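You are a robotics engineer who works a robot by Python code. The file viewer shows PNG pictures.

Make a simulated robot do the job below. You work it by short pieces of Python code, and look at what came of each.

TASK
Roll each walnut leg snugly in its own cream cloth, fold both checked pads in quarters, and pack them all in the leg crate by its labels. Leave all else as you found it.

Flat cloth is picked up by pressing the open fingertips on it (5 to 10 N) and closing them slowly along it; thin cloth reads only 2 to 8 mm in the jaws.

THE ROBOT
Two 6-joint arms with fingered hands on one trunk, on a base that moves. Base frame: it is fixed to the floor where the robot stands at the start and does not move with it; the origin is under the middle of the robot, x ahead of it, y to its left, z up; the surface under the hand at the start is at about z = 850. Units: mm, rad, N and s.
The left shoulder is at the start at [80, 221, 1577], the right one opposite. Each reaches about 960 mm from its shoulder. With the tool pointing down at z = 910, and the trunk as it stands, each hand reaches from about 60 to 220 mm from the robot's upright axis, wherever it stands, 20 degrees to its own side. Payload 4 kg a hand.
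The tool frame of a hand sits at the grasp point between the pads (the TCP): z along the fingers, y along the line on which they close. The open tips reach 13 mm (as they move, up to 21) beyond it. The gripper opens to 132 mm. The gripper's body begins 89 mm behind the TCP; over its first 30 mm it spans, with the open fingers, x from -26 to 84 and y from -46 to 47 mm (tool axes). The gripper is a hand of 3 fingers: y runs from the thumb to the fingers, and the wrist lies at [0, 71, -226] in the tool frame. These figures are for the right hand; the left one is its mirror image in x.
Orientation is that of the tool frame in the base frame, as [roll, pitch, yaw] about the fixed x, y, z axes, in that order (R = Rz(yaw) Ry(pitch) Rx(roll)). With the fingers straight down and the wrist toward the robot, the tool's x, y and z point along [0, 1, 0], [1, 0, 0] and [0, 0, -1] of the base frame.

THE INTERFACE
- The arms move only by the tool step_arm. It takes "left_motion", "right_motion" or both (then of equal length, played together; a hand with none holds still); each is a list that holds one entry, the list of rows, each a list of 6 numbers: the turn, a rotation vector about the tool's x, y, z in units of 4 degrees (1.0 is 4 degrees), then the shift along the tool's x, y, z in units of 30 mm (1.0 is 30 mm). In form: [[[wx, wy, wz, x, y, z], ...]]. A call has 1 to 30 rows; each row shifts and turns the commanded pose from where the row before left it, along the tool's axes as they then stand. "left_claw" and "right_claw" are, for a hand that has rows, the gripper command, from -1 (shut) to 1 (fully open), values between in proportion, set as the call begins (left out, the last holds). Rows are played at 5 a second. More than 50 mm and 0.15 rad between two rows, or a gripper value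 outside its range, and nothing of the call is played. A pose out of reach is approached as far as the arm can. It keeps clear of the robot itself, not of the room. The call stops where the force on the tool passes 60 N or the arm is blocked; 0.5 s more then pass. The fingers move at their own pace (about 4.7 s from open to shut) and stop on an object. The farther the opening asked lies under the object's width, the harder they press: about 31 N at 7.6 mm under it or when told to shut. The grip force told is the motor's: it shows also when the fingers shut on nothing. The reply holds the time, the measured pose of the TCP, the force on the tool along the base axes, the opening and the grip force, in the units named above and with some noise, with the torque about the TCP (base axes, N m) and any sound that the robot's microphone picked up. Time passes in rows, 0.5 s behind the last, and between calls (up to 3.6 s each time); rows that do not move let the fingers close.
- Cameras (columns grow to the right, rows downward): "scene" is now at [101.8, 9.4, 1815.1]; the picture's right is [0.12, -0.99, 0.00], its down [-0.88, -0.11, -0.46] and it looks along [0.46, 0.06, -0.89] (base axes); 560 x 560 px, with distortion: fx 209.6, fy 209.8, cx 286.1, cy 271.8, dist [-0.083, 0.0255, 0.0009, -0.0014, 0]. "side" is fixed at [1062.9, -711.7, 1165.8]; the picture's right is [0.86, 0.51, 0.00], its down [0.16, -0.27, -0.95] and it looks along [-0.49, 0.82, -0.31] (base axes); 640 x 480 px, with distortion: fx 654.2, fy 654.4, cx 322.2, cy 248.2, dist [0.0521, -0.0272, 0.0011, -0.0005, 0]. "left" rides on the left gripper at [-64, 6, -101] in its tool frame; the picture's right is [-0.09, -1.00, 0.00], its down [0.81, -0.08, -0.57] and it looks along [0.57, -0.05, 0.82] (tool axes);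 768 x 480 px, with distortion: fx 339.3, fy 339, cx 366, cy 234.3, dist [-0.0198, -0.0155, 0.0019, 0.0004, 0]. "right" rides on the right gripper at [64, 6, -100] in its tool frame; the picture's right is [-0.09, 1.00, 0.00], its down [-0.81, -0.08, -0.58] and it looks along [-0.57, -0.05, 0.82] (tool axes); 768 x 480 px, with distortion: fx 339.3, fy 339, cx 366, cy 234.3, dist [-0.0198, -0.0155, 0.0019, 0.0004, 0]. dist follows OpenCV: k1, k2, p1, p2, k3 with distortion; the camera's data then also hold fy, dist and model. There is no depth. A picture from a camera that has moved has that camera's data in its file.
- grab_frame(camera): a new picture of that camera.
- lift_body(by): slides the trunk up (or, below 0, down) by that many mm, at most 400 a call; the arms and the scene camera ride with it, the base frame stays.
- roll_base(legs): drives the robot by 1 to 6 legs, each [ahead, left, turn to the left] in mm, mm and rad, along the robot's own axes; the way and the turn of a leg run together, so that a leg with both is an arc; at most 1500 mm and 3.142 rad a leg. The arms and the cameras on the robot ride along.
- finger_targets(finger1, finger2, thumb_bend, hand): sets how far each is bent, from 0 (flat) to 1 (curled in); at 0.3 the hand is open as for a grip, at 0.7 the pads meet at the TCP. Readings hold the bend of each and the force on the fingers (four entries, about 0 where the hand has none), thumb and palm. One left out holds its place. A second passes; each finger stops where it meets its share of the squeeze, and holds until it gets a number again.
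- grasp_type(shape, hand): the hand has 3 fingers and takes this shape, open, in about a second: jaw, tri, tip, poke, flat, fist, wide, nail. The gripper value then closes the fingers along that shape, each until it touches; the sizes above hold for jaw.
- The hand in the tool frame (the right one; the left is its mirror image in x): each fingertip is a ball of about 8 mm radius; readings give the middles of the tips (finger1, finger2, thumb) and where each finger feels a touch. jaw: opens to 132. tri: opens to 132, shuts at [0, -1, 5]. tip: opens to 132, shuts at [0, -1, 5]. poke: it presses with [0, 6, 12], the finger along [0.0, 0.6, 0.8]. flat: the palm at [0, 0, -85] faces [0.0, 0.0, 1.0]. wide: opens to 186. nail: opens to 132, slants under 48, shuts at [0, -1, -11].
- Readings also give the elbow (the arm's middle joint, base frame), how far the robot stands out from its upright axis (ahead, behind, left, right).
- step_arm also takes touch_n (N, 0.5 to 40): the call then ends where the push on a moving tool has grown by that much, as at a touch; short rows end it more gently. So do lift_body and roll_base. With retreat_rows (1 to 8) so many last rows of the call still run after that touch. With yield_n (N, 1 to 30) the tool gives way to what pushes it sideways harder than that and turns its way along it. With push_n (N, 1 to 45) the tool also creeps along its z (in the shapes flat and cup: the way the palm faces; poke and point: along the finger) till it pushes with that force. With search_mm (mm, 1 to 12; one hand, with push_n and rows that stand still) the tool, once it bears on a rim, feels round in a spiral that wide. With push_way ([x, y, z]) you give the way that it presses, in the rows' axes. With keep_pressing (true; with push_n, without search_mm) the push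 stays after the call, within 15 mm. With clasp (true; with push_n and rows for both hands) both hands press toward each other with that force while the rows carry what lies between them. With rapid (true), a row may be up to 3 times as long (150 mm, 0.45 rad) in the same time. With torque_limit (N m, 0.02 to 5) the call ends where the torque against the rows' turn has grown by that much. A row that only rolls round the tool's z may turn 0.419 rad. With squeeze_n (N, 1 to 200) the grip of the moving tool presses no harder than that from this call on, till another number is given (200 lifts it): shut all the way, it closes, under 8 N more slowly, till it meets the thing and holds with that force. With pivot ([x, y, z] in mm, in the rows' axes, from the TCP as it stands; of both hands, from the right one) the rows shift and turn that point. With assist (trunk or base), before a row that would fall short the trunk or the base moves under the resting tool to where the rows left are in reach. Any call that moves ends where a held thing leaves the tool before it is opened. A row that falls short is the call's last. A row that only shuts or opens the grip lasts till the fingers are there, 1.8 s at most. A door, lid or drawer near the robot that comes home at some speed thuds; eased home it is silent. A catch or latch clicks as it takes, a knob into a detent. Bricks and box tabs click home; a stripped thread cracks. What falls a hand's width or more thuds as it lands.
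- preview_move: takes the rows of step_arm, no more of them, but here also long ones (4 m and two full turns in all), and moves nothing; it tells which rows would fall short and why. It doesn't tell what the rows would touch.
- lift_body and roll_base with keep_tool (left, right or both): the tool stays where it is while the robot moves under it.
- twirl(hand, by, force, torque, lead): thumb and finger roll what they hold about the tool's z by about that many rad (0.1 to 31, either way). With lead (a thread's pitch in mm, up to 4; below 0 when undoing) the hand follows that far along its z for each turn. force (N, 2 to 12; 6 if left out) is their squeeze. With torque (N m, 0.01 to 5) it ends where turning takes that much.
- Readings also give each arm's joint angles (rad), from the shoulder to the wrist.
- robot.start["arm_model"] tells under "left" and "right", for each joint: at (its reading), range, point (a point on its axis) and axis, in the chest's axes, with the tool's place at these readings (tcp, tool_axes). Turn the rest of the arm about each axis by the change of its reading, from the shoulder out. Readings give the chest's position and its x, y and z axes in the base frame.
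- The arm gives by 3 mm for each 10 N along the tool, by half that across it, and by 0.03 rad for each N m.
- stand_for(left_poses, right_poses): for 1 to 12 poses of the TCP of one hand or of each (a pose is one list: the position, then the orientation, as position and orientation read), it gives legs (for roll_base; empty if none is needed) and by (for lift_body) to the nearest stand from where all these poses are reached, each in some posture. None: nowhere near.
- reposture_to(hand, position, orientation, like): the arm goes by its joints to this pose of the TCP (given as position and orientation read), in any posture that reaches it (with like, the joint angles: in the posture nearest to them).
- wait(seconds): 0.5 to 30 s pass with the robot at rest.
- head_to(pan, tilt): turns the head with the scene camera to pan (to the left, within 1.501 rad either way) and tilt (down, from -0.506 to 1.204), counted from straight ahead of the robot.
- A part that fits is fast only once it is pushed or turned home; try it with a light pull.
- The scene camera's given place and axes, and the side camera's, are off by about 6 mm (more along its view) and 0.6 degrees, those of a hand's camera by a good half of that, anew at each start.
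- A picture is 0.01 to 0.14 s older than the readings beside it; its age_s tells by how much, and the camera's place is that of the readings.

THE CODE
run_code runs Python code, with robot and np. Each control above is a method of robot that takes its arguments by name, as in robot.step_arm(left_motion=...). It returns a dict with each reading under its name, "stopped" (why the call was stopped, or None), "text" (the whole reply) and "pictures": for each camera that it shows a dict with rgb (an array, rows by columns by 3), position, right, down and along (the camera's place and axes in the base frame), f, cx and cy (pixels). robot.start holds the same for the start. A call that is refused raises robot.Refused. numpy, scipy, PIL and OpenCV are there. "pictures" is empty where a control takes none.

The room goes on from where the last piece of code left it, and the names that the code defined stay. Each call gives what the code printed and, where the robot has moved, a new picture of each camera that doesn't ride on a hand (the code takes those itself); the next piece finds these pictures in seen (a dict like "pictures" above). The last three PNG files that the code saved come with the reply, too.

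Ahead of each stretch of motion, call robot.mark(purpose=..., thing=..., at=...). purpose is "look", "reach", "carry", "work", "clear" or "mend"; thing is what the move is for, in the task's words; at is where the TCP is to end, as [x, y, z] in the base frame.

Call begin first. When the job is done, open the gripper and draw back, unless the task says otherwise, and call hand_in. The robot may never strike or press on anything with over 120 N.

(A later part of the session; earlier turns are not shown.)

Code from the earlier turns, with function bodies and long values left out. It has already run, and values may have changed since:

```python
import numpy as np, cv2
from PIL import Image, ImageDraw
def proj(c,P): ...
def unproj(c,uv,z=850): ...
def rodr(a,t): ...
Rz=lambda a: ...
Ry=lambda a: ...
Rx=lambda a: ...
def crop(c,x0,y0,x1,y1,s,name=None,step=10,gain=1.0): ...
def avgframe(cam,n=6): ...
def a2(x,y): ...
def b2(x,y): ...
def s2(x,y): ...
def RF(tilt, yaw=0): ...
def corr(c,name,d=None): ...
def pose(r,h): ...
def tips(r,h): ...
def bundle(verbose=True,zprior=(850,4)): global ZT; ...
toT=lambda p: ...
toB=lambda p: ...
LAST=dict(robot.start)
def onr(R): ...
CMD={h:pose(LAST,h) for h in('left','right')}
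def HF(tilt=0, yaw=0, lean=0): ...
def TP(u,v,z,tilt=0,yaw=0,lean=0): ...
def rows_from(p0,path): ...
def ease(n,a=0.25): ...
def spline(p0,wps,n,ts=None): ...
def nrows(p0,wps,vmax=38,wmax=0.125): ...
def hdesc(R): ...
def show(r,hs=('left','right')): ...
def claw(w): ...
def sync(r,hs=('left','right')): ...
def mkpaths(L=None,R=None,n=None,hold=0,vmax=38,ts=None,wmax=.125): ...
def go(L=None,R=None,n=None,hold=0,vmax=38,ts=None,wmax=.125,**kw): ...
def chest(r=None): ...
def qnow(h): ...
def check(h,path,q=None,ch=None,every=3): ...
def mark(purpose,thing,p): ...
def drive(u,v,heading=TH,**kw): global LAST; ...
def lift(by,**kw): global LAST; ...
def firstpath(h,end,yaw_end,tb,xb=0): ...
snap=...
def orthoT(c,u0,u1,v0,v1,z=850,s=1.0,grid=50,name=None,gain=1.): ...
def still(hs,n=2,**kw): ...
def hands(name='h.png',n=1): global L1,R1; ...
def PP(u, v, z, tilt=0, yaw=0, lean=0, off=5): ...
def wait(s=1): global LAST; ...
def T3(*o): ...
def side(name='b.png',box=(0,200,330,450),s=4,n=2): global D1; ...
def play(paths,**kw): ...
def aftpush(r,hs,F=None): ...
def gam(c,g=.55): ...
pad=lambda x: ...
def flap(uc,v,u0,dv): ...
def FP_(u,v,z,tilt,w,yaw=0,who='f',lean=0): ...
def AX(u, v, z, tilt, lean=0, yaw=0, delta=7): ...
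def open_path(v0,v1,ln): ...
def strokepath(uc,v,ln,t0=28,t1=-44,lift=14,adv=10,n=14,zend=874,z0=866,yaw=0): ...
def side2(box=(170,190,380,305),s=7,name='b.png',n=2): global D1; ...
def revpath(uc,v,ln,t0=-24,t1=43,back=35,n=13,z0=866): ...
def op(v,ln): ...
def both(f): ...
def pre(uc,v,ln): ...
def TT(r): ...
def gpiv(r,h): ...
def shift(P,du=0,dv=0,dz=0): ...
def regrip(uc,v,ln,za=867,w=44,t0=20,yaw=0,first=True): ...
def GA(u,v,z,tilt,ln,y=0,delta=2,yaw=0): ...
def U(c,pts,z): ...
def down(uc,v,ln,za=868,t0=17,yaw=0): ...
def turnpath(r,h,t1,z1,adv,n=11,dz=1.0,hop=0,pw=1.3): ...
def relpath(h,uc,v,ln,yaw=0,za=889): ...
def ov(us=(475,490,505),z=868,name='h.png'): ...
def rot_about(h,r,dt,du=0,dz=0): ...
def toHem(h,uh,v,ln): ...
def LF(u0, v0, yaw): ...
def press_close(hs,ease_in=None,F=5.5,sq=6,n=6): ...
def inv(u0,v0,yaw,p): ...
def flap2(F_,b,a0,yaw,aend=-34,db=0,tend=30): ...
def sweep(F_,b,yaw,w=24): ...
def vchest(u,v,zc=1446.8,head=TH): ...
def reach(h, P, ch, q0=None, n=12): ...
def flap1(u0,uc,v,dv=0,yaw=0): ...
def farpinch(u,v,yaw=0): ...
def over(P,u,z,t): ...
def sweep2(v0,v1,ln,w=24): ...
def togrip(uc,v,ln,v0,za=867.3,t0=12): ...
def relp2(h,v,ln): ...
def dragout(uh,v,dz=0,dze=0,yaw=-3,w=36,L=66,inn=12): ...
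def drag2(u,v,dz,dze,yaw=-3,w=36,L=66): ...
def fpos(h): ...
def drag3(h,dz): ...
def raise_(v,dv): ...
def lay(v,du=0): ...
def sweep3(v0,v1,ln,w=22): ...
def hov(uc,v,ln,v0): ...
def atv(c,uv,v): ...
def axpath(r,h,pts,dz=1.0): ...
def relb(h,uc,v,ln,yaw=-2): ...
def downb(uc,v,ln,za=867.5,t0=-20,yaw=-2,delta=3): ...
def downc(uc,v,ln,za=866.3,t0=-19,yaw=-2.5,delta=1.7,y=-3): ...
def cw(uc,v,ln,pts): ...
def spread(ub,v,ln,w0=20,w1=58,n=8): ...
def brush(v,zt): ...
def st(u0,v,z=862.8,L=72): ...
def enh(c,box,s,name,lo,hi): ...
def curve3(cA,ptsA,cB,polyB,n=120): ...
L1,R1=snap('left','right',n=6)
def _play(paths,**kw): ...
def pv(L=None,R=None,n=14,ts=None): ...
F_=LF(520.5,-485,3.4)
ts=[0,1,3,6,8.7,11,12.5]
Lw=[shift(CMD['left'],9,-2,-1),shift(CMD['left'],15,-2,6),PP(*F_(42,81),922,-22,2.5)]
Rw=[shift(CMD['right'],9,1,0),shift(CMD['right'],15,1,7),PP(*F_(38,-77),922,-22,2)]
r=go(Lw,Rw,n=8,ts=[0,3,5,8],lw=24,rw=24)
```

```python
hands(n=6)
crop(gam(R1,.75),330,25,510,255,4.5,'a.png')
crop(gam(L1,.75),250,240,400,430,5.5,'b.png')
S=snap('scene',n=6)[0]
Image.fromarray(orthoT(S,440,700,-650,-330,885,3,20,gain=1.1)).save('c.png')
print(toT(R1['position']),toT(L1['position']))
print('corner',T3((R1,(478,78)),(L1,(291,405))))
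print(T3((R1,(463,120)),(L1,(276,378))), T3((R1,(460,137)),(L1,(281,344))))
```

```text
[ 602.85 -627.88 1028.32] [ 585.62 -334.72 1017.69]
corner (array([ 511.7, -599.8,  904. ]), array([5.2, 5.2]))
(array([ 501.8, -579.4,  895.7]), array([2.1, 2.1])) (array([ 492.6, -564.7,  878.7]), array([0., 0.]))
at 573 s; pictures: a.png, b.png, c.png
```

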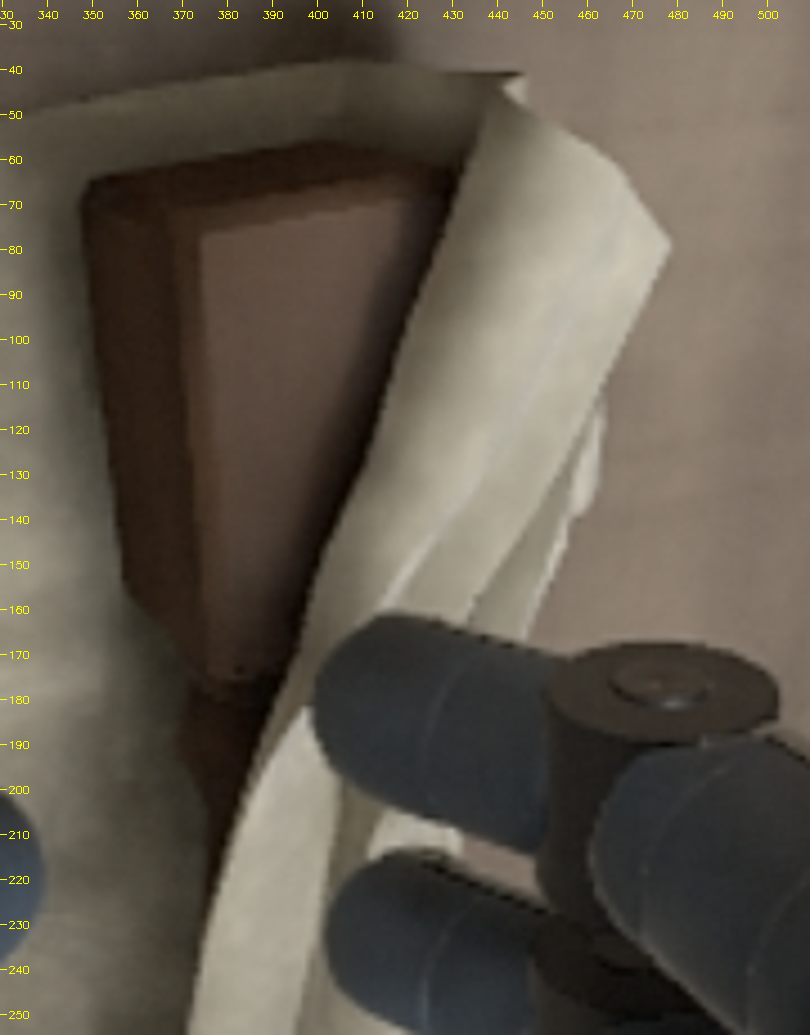

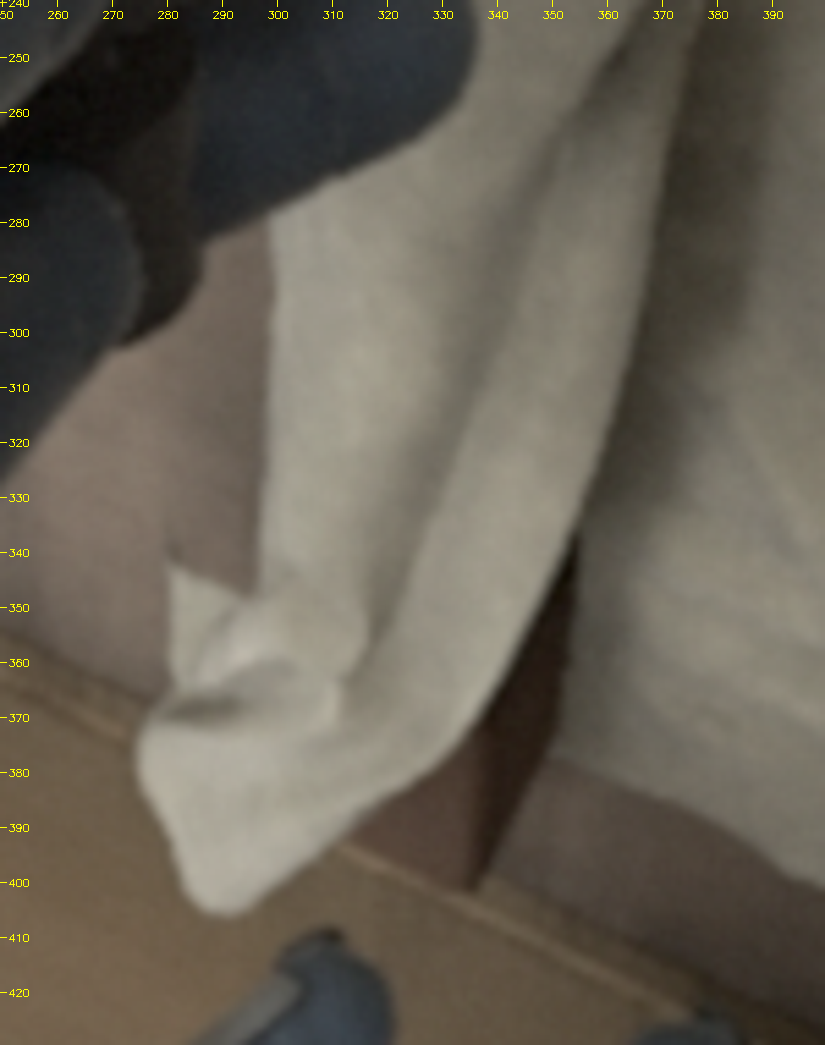

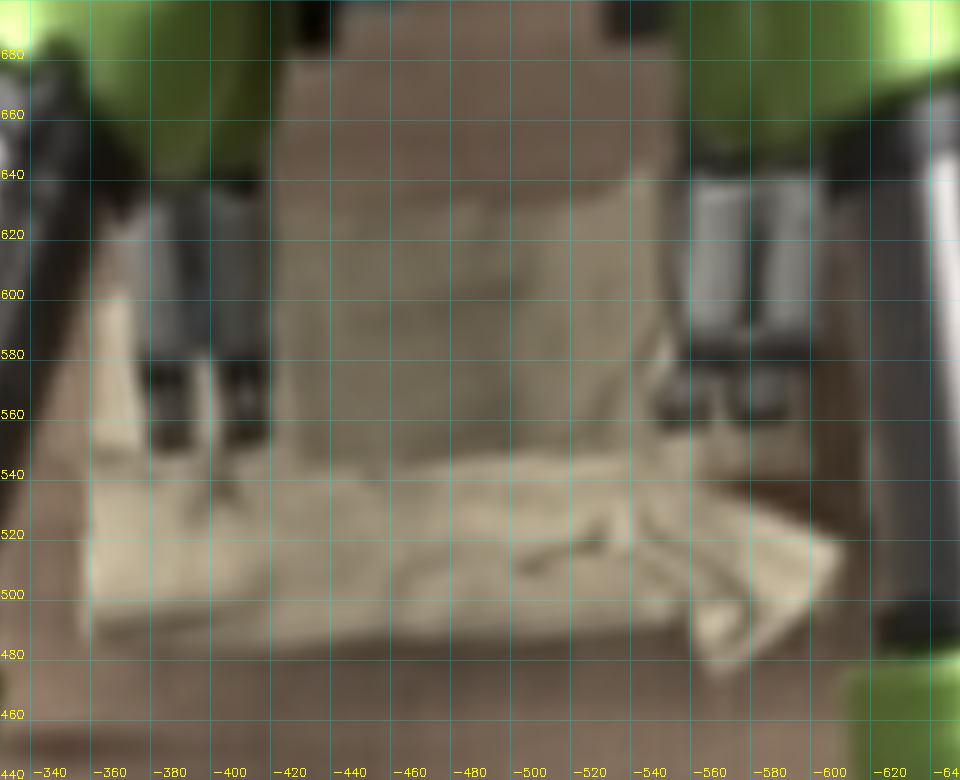

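```python
print(U(R1,[(370,70),(373,177)],882),U(R1,[(349,66),(357,155),(405,57)],852))
print(U(L1,[(296,53),(325,43)],868), U(L1,[(402,66),(424,68),(386,116),(357,160)],900))
F_=LF(522,-485,3.4)
pr=[(-30,-98,932,5,56),(-64,-100,900,24,56),(-62,-101,869,28,56),(-34,-102,870,28,56),(-25,-103,888,24,56),(-8,-104,895,16,56),(14,-104,895,5,56),(30,-103,890,-4,56),(44,-102,884,-10,56)]
pl=[(18,86,930,-14,40),(4,90,926,2,40),(-6,92,918,14,40),(-11,93,905,20,40),(-10,93,894,20,40),(2,92,893,15,40),(16,86,892,5,40),(29,72,887,-6,40),(38,52,881,-14,40)]
Rw=[FP_(*F_(a,b),z,t,w,0) for a,b,z,t,w in pr]; Lw=[FP_(*F_(a,b),z,t,w,2.5) for a,b,z,t,w in pl]
ts=[0,4,7.5,9.5,11.5,13,14.5,16.3,18,19.5]
pv(Lw,Rw,24,ts)
for P,w in zip(Rw,pr): print(toT(P[0]).round(0), 'thumb',toT(P[0]+P[1]@[0,-36,4.5]).round(0),'cam',toT(P[0]+P[1]@[64,6,-100]).round(0))
```

```text
[[544.3, -603.9, 882.0], [545.4, -554.3, 882.0]] [[543.5, -602.1, 852.0], [542.8, -555.1, 852.0], [512.3, -603.2, 852.0]]
[[494.2, -361.2, 868.0], [508.6, -354.7, 868.0]] [[553.5, -352.3, 900.0], [560.8, -351.5, 900.0], [551.0, -369.3, 900.0], [542.4, -388.7, 900.0]]
   ['every row is in reach']
[ 533. -585.  940.] thumb [ 570. -585.  938.] cam [ 519. -649. 1039.]
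[ 495. -589.  919.] thumb [ 530. -589.  929.] cam [ 449. -653. 1008.]
[ 496. -589.  890.] thumb [ 530. -589.  903.] cam [ 444. -653.  975.]
[ 524. -589.  891.] thumb [ 558. -589.  904.] cam [ 472. -653.  976.]
[ 534. -589.  907.] thumb [ 569. -589.  917.] cam [ 488. -653.  996.]
[ 554. -589.  909.] thumb [ 589. -589.  915.] cam [ 520. -653. 1004.]
[ 578. -588.  903.] thumb [ 614. -588.  901.] cam [ 563. -652. 1002.]
[ 594. -586.  892.] thumb [ 630. -586.  885.] cam [ 595. -650.  992.]
[ 608. -584.  882.] thumb [ 643. -584.  871.] cam [ 620. -648.  982.]
at 573 s; pictures: scene, side
```

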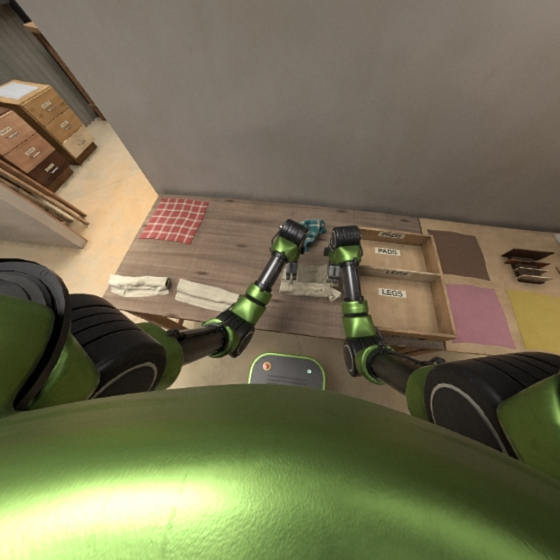

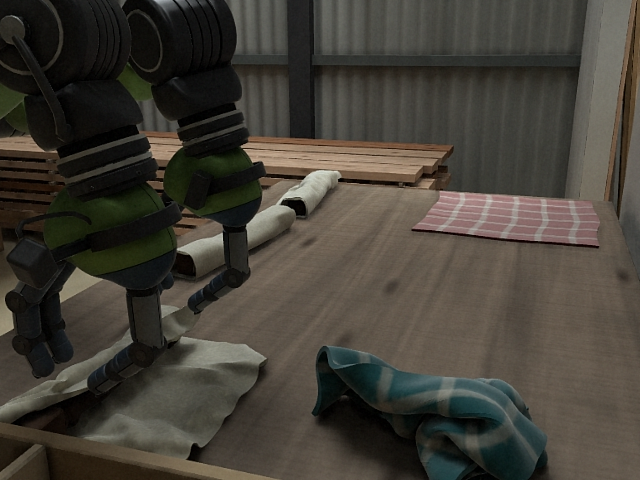

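```python
pr=[(-30,-94,934,8,62),(-64,-97,900,28,62),(-62,-97,869,32,62)]
pl=[(12,87,930,-8,40),(-8,92,918,14,40),(-13,93,897,20,40)]
Rw=[FP_(*F_(a,b),z,t,w,0) for a,b,z,t,w in pr]; Lw=[FP_(*F_(a,b),z,t,w,2.5) for a,b,z,t,w in pl]
ts=[0,4,7.5,9.5]
pv(Lw,Rw,12,ts)
mark('reach','third cream cloth',Rw[-1])
r=go(Lw,Rw,n=12,ts=ts,lw=40,rw=62); TT(r)
hands(n=3)
```

```text
['every row is in reach']
t 575.9 stopped None
  left [ 527.5 -391.   909.2] tilt,yaw,lean [20.   2.7  0.1] err [-0.8  0.8 -1.6] F [-0.5  0.5 -0.5] w 39.0 g 0.0 ff [0.0, 0.1, 0.0, 0.1, 0.0, 0.0]
  right [ 495.5 -585.9  893.1] tilt,yaw,lean [31.7  0.2  0.2] err [-1.1 -0.4 -0.4] F [ 0.2 -1.8  1.9] w 61.9 g 0.0 ff [0.1, 0.0, 0.0, 0.0, 0.0, 0.0]
   ["left joints allow a turn about the tool's z of: [0.524, -1.571]", "right joints allow a turn about the tool's z of: [5.76, 0.0]"]
   tips left [[502.1, -380.3, 894.8], [503.7, -403.9, 894.6], [555.5, -389.0, 915.6]] gap 56.7
   tips right [[464.7, -598.3, 868.7], [465.5, -574.0, 867.4], [531.8, -585.7, 911.1]] gap 79.3
at 576 s; pictures: scene, side, h.png
```

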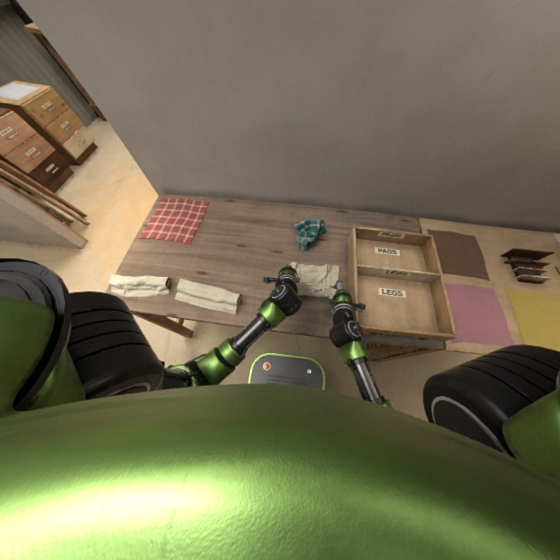

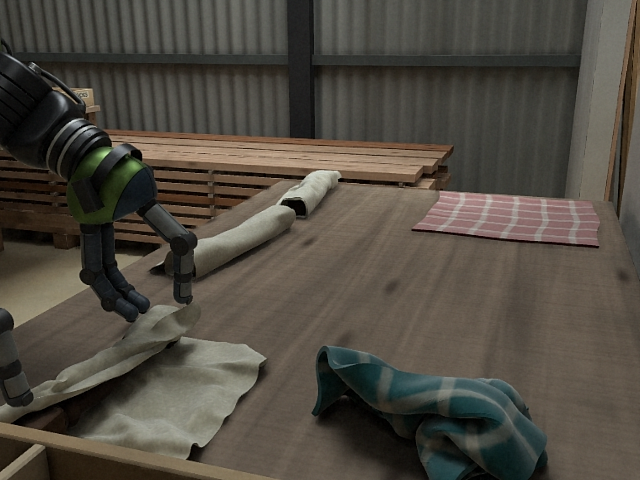

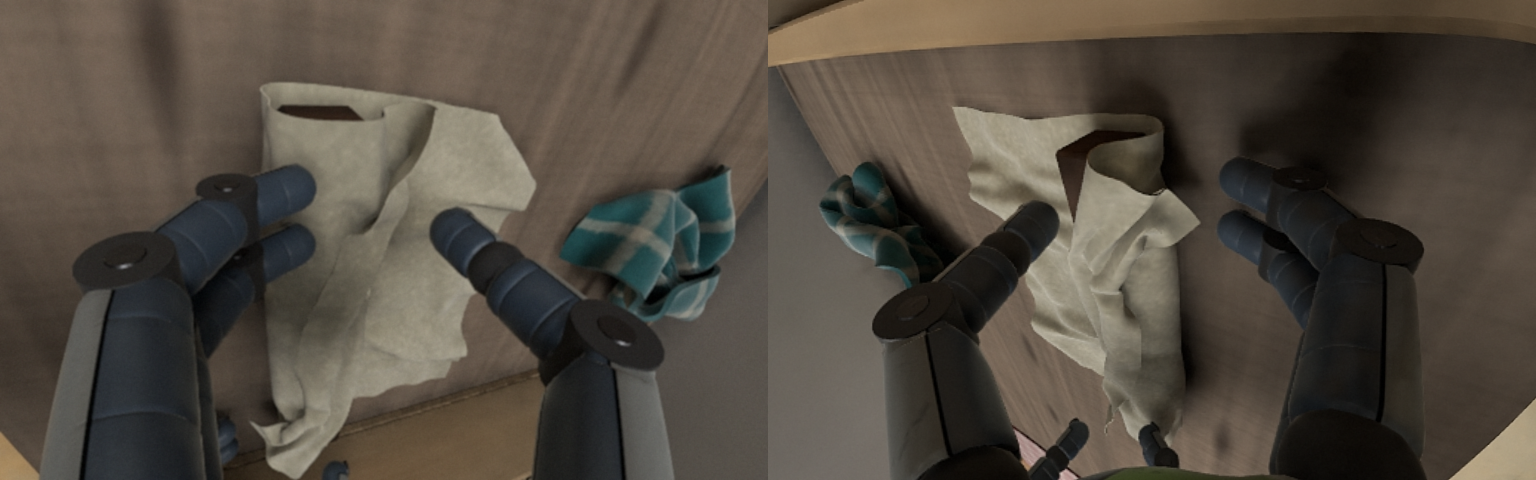

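```python
crop(gam(R1,.75),270,90,470,330,4.2,'a.png')
crop(gam(L1,.75),220,280,400,480,5,'b.png')
print(T3((R1,(431,222)),(L1,(250,421))))
print(T3((R1,(400,190)),(L1,(268,455))),T3((R1,(378,197)),(L1,(292,477))))
```

```text
(array([ 482.2, -572.5,  867.3]), array([0.4, 0.4]))
(array([ 490.3, -594.3,  882.4]), array([1.9, 1.9])) (array([ 498.7, -596.9,  896.5]), array([8.1, 8.1]))
at 576 s; pictures: a.png, b.png
```

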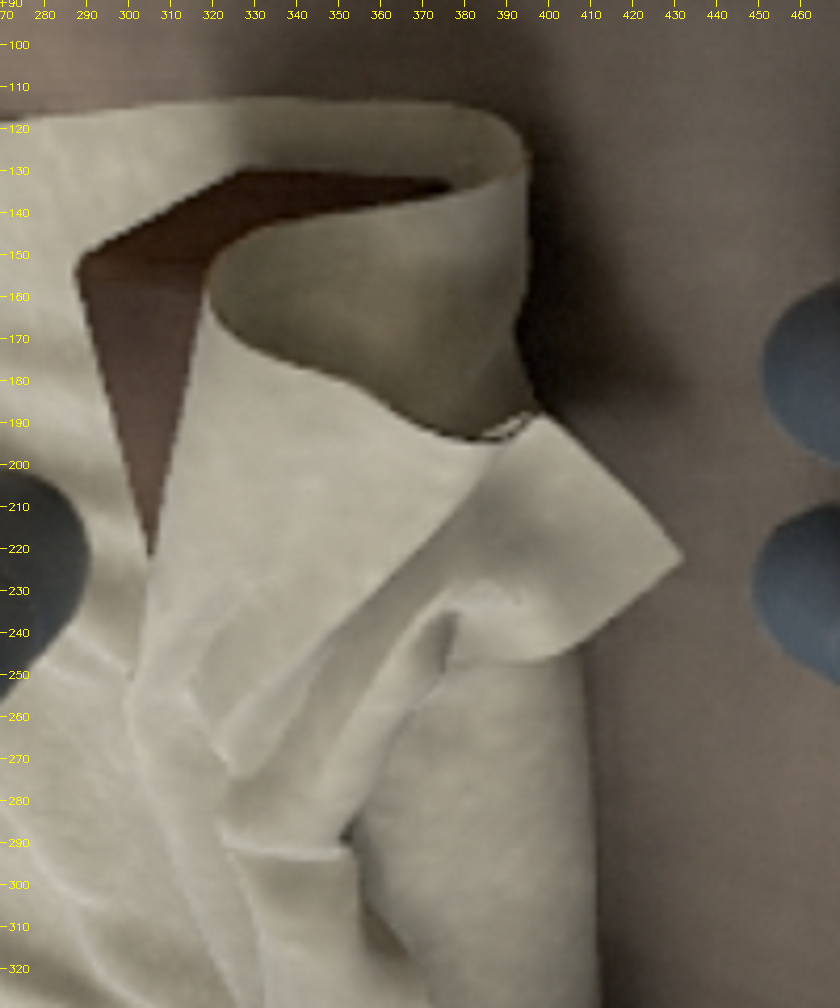

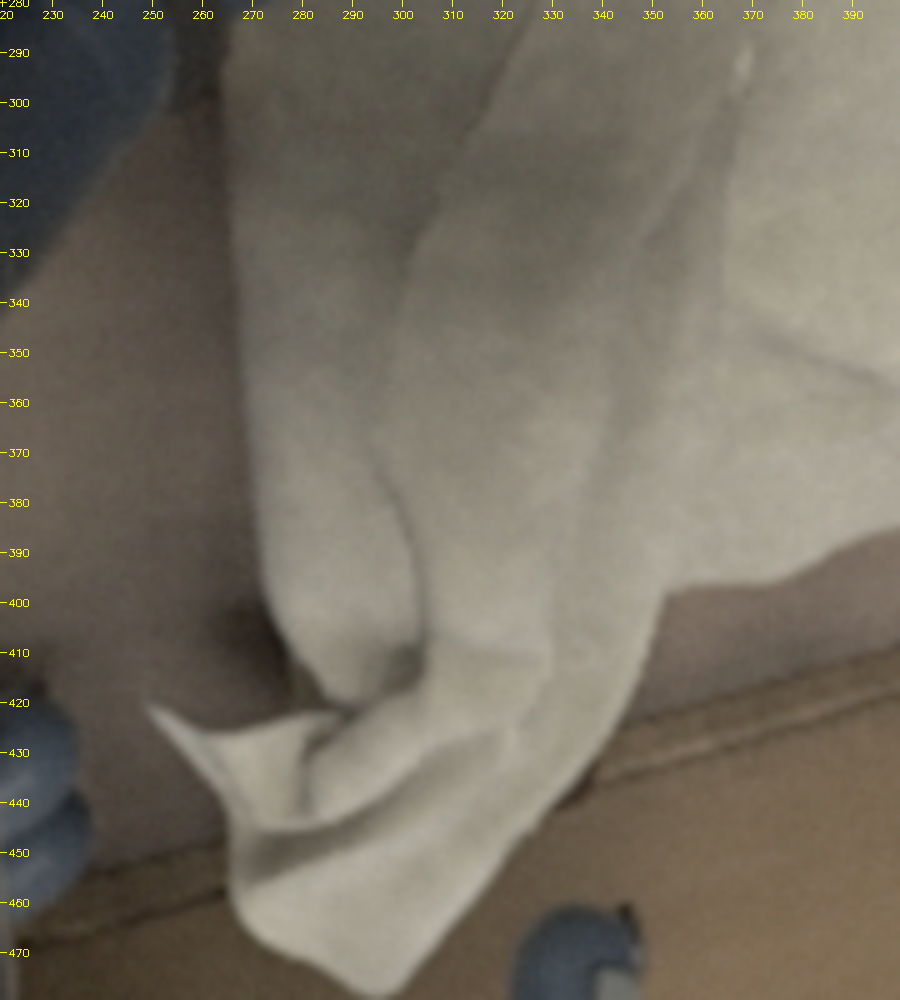

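```python
pr=[(-54,-97,862.5,32,62),(-36,-98,863,32,62),(-28,-100,874,30,62),(-23,-101,889,26,62),(-8,-102,895,19,62),(14,-102,895,11,62),(32,-100,890,5,62),(56,-97,877,3,62)]
pl=[(-12,93,895,20,40),(-8,93,894,20,40),(-2,92,893.5,18,40),(6,90,893,14,40),(14,86,892.5,10,40),(23,76,890,5,40),(32,58,885,0,40),(44,34,877,-3,40)]
Rw=[FP_(*F_(a,b),z,t,w,0) for a,b,z,t,w in pr]; Lw=[FP_(*F_(a,b),z,t,w,2.5) for a,b,z,t,w in pl]
ts=[0,1.2,3,4.4,6,7.6,9.6,11.6,14]
pv(Lw,Rw,18,ts)
mark('work','third cream cloth',Rw[-1])
r=go(Lw,Rw,n=18,ts=ts); TT(r)
hands(n=3); side2((0,280,300,470),4,'b.png')
```

```text
['every row is in reach']
t 581.1 stopped None
  left [ 592.2 -445.9  877.9] tilt,yaw,lean [-3.   2.5 -0.1] err [ 0.2  1.3 -2.1] F [ 0.  -0.7 -0.1] w 39.3 g 0.0 ff [0.0, 0.0, 0.0, 0.0, 0.0, 0.0]
  right [ 621.8 -578.6  894.9] tilt,yaw,lean [ 2.  -0.  -0.3] err [-0.5 -0.  11.4] F [-6.4 -1.3 25.7] w 55.4 g 0.0 ff [7.7, 0.0, 0.0, 0.0, 0.1, 0.0]
   ['right_touch: [[9.7, 19.9, 11.5], -, -]', "left joints allow a turn about the tool's z of: [0.349, -0.698]", "right joints allow a turn about the tool's z of: [0.698, 0.0]"]
   tips left [[563.2, -435.3, 874.4], [564.7, -458.9, 874.1], [620.6, -444.0, 872.8]] gap 56.7
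   tips right [[599.9, -591.1, 890.8], [582.9, -566.2, 888.8], [662.3, -578.5, 892.5]] gap 70.9
at 581 s; pictures: scene, side, h.png, b.png
```

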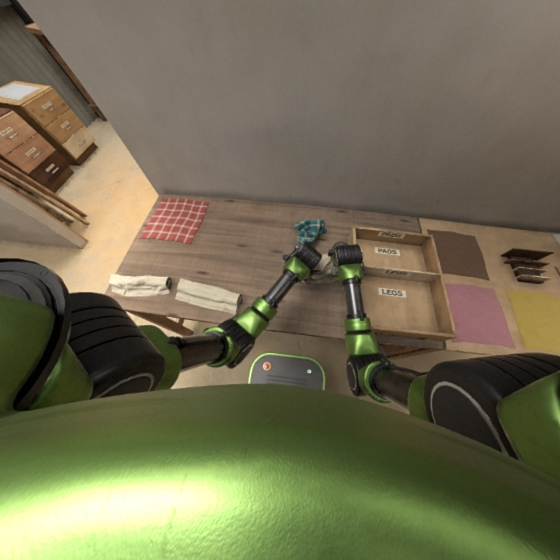

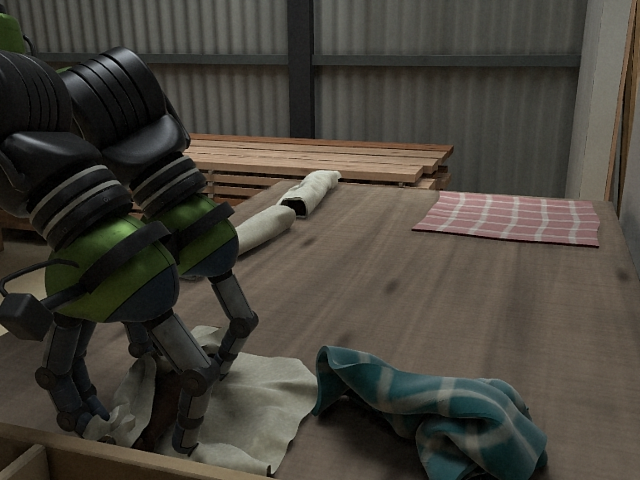

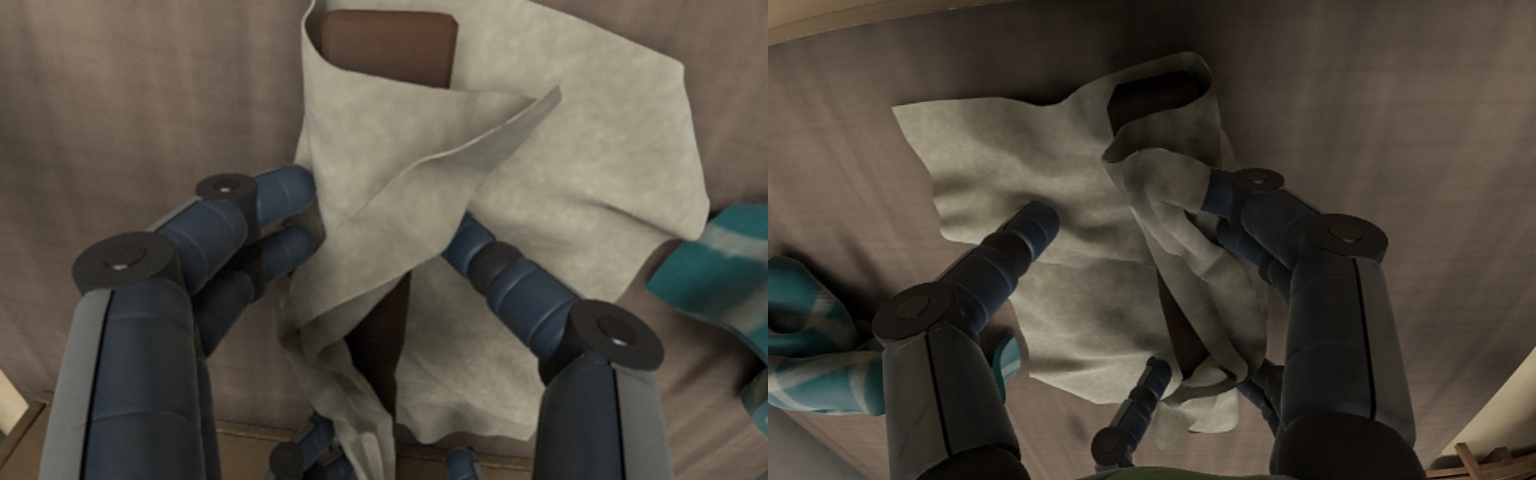

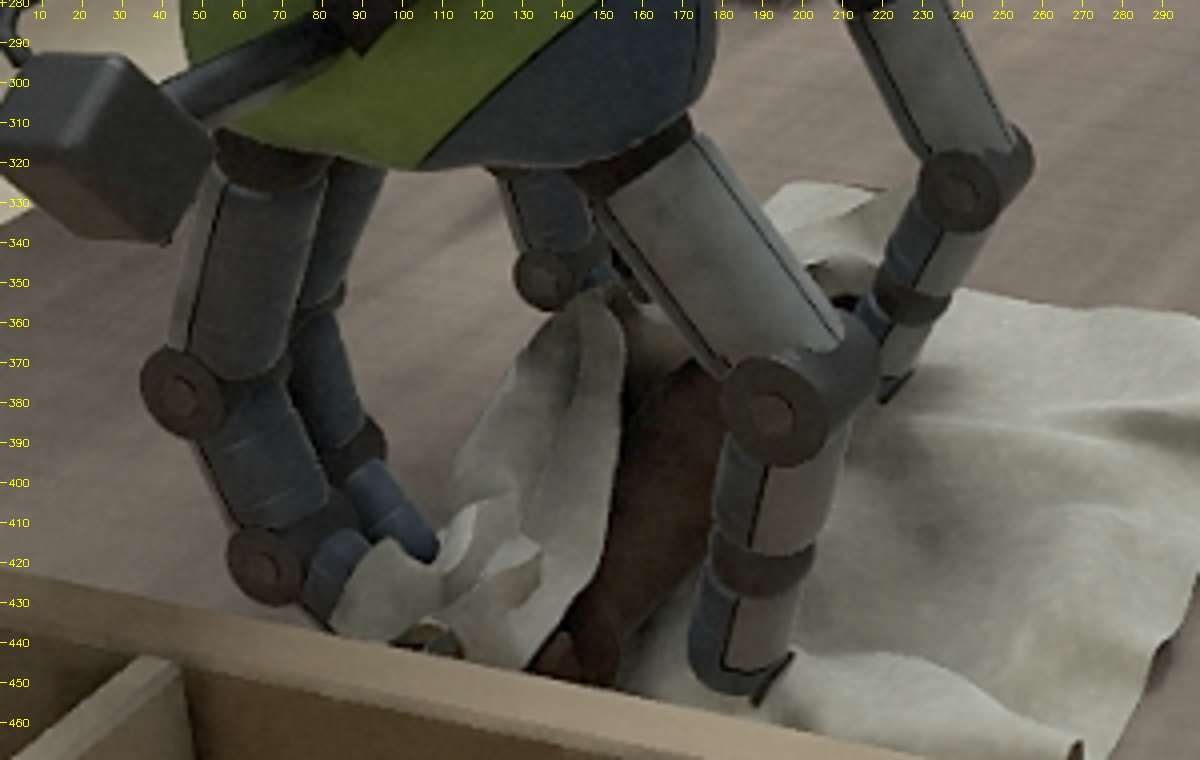

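```python
show(LAST); TT(LAST)
hands(n=4)
crop(gam(R1,.65),270,30,540,440,2.6,'a.png')
crop(gam(L1,.75),240,0,580,480,2.2,'b.png')
print('left square top',U(L1,[(322,12),(455,15),(450,85)],882))
print('right square',U(R1,[(340,100),(345,88),(420,70),(438,85)],868))
print('far hem L',U(L1,[(684,66),(708,232),(618,298),(540,430),(525,0)],853))
print('far hem R',U(R1,[(124,107),(172,235),(262,378)],853))
```

```text
t 581.1 stopped None
  left [ 592.2 -445.9  877.9] tilt,yaw,lean [-3.   2.5 -0.1] err [ 0.2  1.3 -2.1] F [ 0.  -0.7 -0.1] w 39.3 g 0.0 ff [0.0, 0.0, 0.0, 0.0, 0.0, 0.0]
  right [ 621.8 -578.6  894.9] tilt,yaw,lean [ 2.  -0.  -0.3] err [-0.5 -0.  11.4] F [-6.4 -1.3 25.7] w 55.4 g 0.0 ff [7.7, 0.0, 0.0, 0.0, 0.1, 0.0]
   ['right_touch: [[9.7, 19.9, 11.5], -, -]', "left joints allow a turn about the tool's z of: [0.349, -0.698]", "right joints allow a turn about the tool's z of: [0.698, 0.0]"]
   tips left [[563.2, -435.3, 874.4], [564.7, -458.9, 874.1], [620.6, -444.0, 872.8]] gap 56.7
   tips right [[599.9, -591.1, 890.8], [582.9, -566.2, 888.8], [662.3, -578.5, 892.5]] gap 70.9
left square top [[572.2, -384.5, 882.0], [602.6, -380.7, 882.0], [605.6, -395.7, 882.0]]
right square [[632.5, -616.4, 868.0], [630.0, -620.6, 868.0], [601.9, -624.6, 868.0], [595.3, -618.8, 868.0]]
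far hem L [[684.3, -381.3, 853.0], [735.2, -437.9, 853.0], [718.0, -480.3, 853.0], [736.7, -608.5, 853.0], [626.8, -373.6, 853.0]]
far hem R [[733.0, -619.3, 853.0], [740.2, -548.6, 853.0], [726.3, -407.5, 853.0]]
at 581 s; pictures: h.png, a.png, b.png
```

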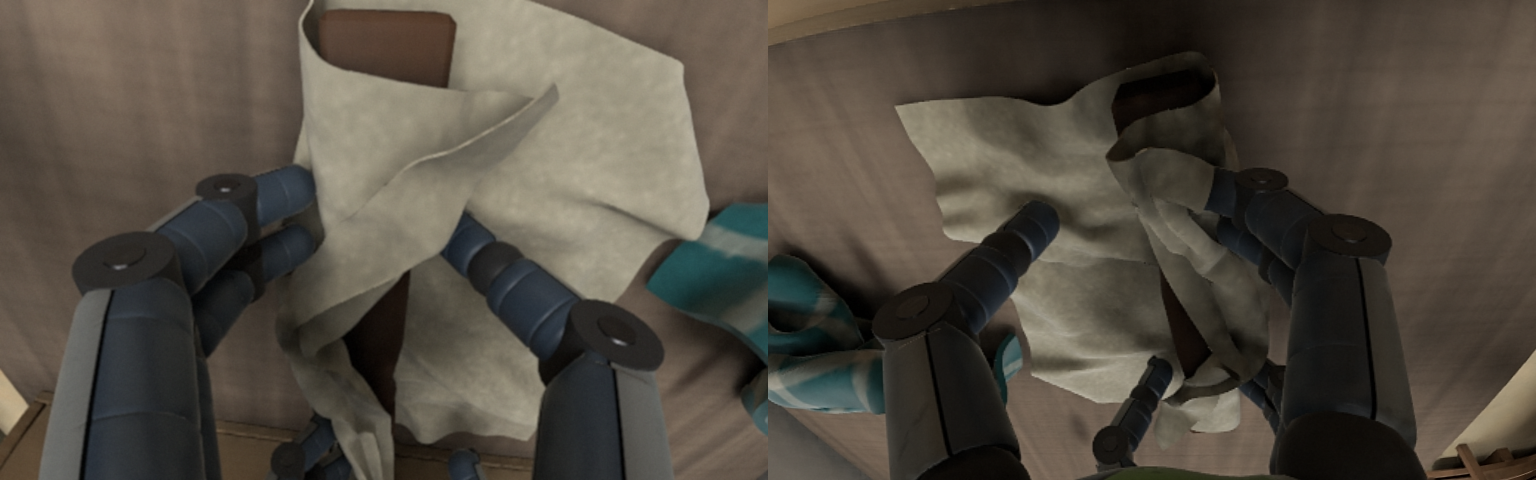

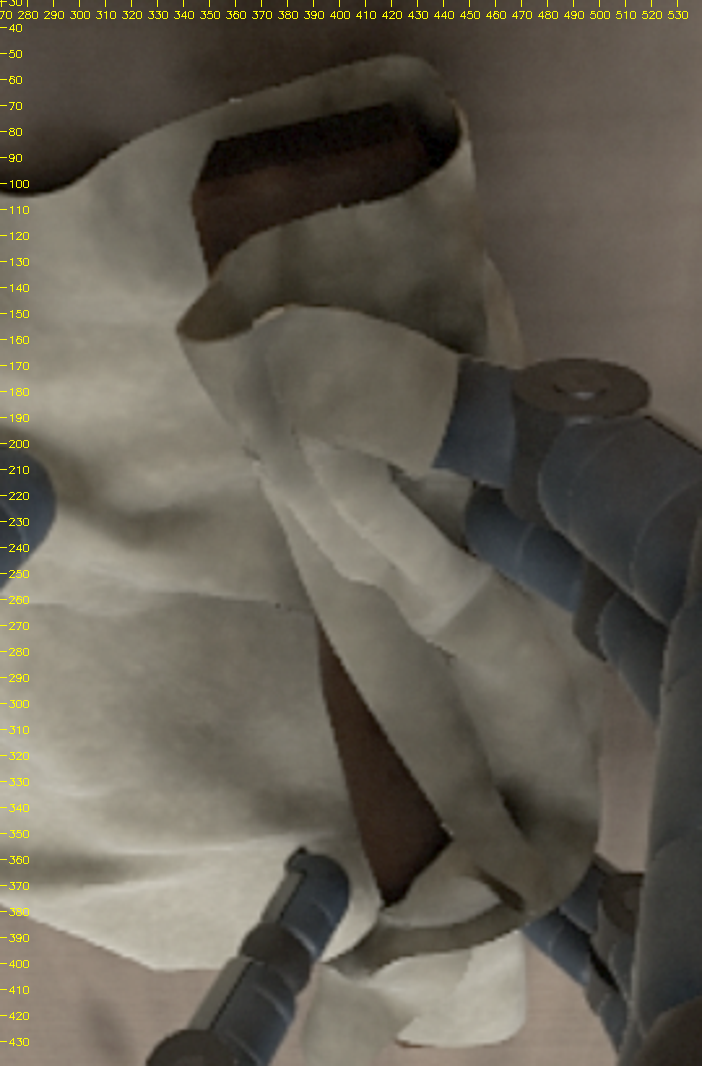

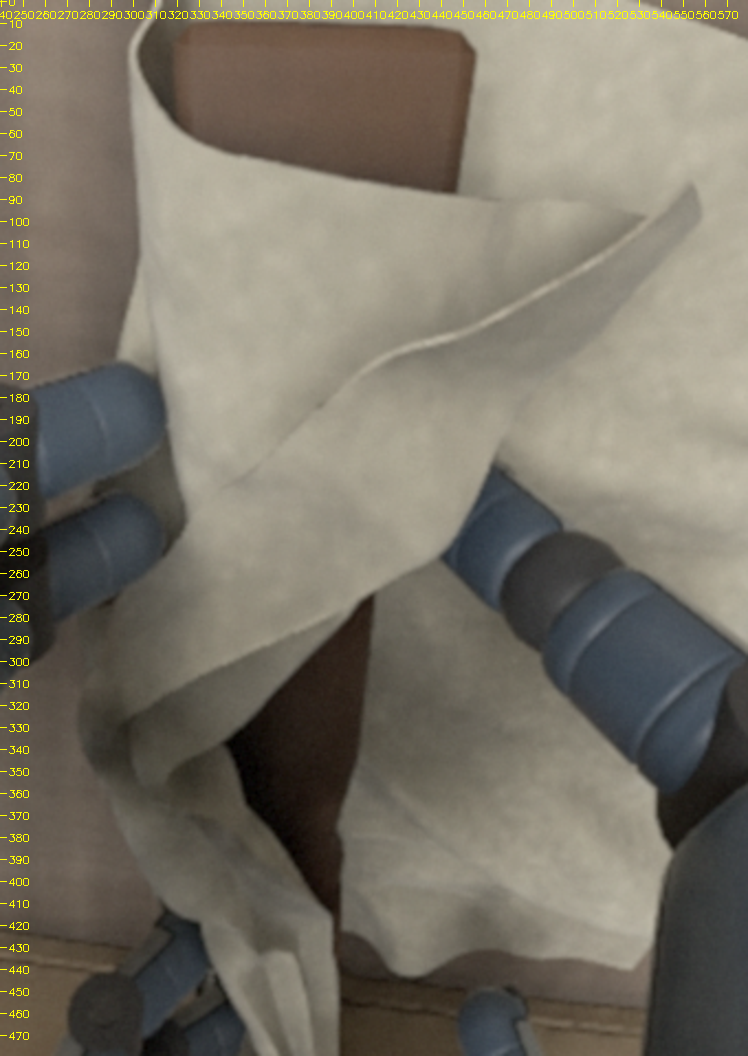

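```python
D1=snap('side',n=6)[0]
def epi(cA,uv,cB,zs):
    return [(z,np.round(proj(cB,unproj(cA,[uv],z))[0]).tolist(),toT(unproj(cA,[uv],z)[0]).round(0).tolist()[:2]) for z in zs]
for uv in[(555,85),(410,160),(335,220),(440,250)]:
    print(uv); print('  R',epi(L1,uv,R1,(880,890,900,910))); print('  S',[(z,p) for z,p,_ in epi(L1,uv,D1,(880,890,900,910))])
for uv in[(338,157),(445,167),(438,210),(378,148),(425,270)]:
    print(uv); print('  L',epi(R1,uv,L1,(880,890,900,910))); print('  S',[(z,p) for z,p,_ in epi(R1,uv,D1,(880,890,900,910))])
crop(gam(D1,.6),60,300,260,470,6,'a.png')
crop(gam(R1,.65),360,320,520,470,6,'b.png')
```

```text
(555, 85)
  R [(880, [380.0, 423.0], [632.0, -392.0]), (890, [387.0, 438.0], [628.0, -391.0]), (900, [394.0, 454.0], [623.0, -389.0]), (910, [402.0, 471.0], [618.0, -388.0])]
  S [(880, [253.0, 337.0]), (890, [249.0, 326.0]), (900, [244.0, 316.0]), (910, [240.0, 305.0])]
(410, 160)
  R [(880, [425.0, 404.0], [600.0, -418.0]), (890, [428.0, 422.0], [599.0, -414.0]), (900, [432.0, 440.0], [597.0, -410.0]), (910, [436.0, 459.0], [596.0, -406.0])]
  S [(880, [211.0, 344.0]), (890, [211.0, 333.0]), (900, [211.0, 321.0]), (910, [211.0, 310.0])]
(335, 220)
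  R [(880, [457.0, 383.0], [580.0, -442.0]), (890, [457.0, 404.0], [581.0, -436.0]), (900, [458.0, 425.0], [582.0, -429.0]), (910, [459.0, 448.0], [582.0, -423.0])]
  S [(880, [179.0, 353.0]), (890, [183.0, 340.0]), (900, [186.0, 328.0]), (910, [189.0, 315.0])]
(440, 250)
  R [(880, [398.0, 379.0], [617.0, -448.0]), (890, [404.0, 400.0], [614.0, -441.0]), (900, [410.0, 422.0], [611.0, -434.0]), (910, [417.0, 445.0], [608.0, -427.0])]
  S [(880, [213.0, 361.0]), (890, [212.0, 347.0]), (900, [212.0, 334.0]), (910, [212.0, 320.0])]
(338, 157)
  L [(880, [401.0, 449.0], [634.0, -598.0]), (890, [398.0, 470.0], [633.0, -602.0]), (900, [394.0, 492.0], [631.0, -606.0]), (910, [390.0, 515.0], [629.0, -610.0])]
  S [(880, [134.0, 465.0]), (890, [127.0, 455.0]), (900, [120.0, 445.0]), (910, [113.0, 435.0])]
(445, 167)
  L [(880, [335.0, 436.0], [593.0, -591.0]), (890, [335.0, 458.0], [595.0, -596.0]), (900, [335.0, 481.0], [597.0, -600.0]), (910, [335.0, 506.0], [598.0, -605.0])]
  S [(880, [90.0, 448.0]), (890, [86.0, 440.0]), (900, [82.0, 432.0]), (910, [78.0, 423.0])]
(438, 210)
  L [(880, [342.0, 420.0], [596.0, -572.0]), (890, [341.0, 444.0], [597.0, -578.0]), (900, [341.0, 470.0], [598.0, -584.0]), (910, [340.0, 496.0], [600.0, -590.0])]
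  S [(880, [109.0, 434.0]), (890, [104.0, 427.0]), (900, [99.0, 420.0]), (910, [94.0, 412.0])]
(378, 148)
  L [(880, [375.0, 448.0], [619.0, -601.0]), (890, [373.0, 469.0], [618.0, -604.0]), (900, [370.0, 491.0], [618.0, -608.0]), (910, [368.0, 514.0], [617.0, -612.0])]
  S [(880, [112.0, 463.0]), (890, [107.0, 453.0]), (900, [101.0, 444.0]), (910, [95.0, 434.0])]
(425, 270)
  L [(880, [359.0, 388.0], [601.0, -539.0]), (890, [357.0, 418.0], [602.0, -547.0]), (900, [356.0, 448.0], [603.0, -556.0]), (910, [354.0, 479.0], [604.0, -565.0])]
  S [(880, [140.0, 411.0]), (890, [134.0, 406.0]), (900, [127.0, 401.0]), (910, [120.0, 395.0])]
at 581 s; pictures: a.png, b.png
```

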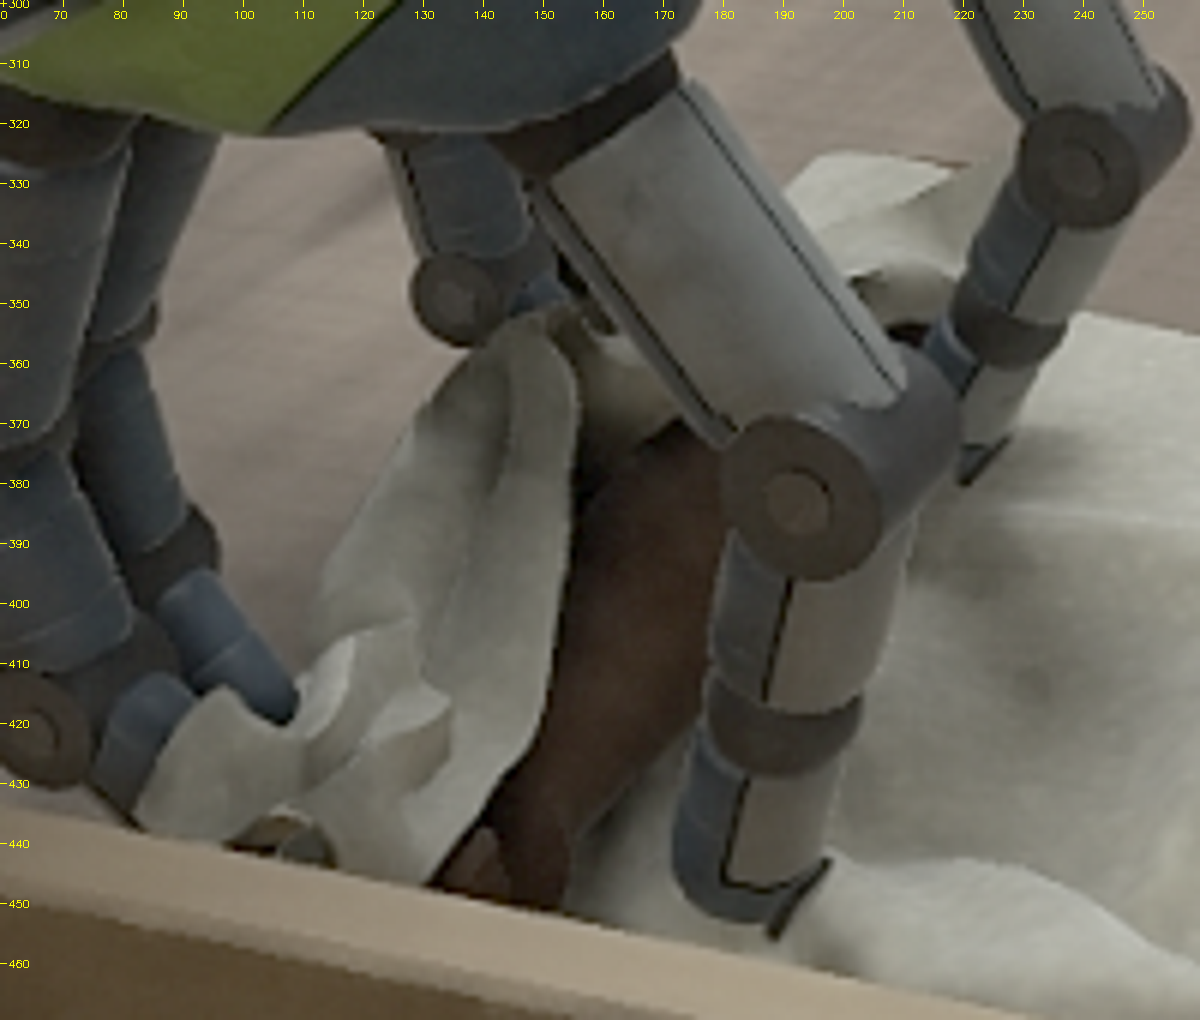

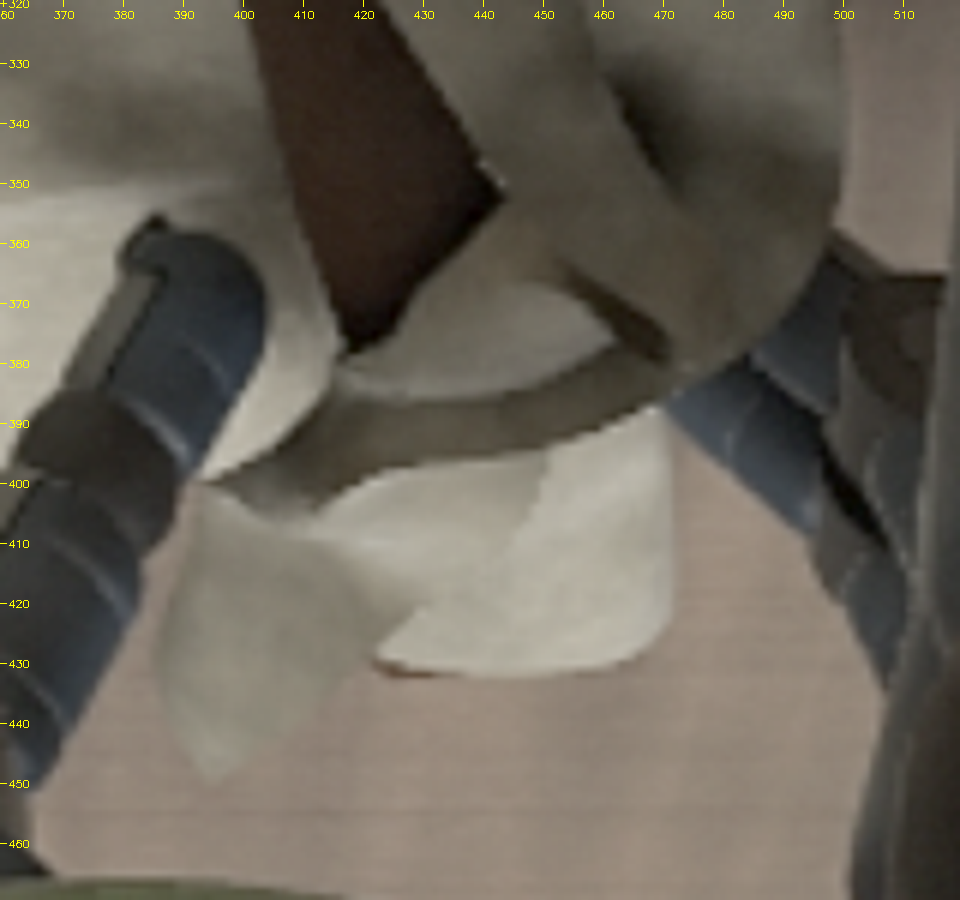

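```python
Lw=[TP(596,-446,905,-2,2.5),TP(606,-425,922,0,3),TP(614,-402,914,2,3),TP(615,-400,898.5,3,3)]
P=mkpaths(Lw,None,13)
Rg=TP(622,-584,899,2,0)
P['right']=spline(CMD['right'],[TP(622,-579,893,2,0),Rg],7,ts=[0,3,7])+[Rg]*6
play(P,preview=True)
mark('mend','third cream cloth',Lw[-1])
r=play(P,lw=46,rw=0,squeeze_n=6); TT(r)
hands(n=3); side2((60,280,300,470),5,'b.png')
```

```text
every row is in reach
left fingertips at the last pose, as now bent (base frame): [[658.0, -249.0, 890.0], [665.0, -273.0, 890.0], [716.0, -245.0, 894.0]]
right fingertips at the last pose, as now bent (base frame): [[715.0, -449.0, 894.0], [695.0, -429.0, 892.0], [774.0, -424.0, 896.0]]
t 584.7 stopped None
  left [ 616.1 -399.9  898.4] tilt,yaw,lean [2.6 2.9 0.2] err [ 1.1  0.1 -0.1] F [-0.8 -0.3  7.1] w 45.5 g 0.0 ff [0.0, 0.1, 0.0, 0.0, 0.1, 0.0]
  right [ 620.4 -584.4  899. ] tilt,yaw,lean [1.8 0.1 0.1] err [-1.6 -0.4  0. ] F [-0.2 -0.5  2.4] w 0.0 g 6.0 ff [0.0, 0.1, 0.1, 0.0, 0.0, 0.0]
   ["left joints allow a turn about the tool's z of: [0.349, -1.571]", "right joints allow a turn about the tool's z of: [1.745, 0.0]"]
   tips left [[584.8, -389.7, 891.9], [587.0, -414.3, 890.8], [648.1, -398.6, 895.9]] gap 62.4
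   tips right [[599.7, -596.7, 894.8], [613.5, -572.8, 891.0], [624.0, -584.6, 895.1]] gap 17.5
at 585 s; pictures: scene, side, h.png, b.png
```

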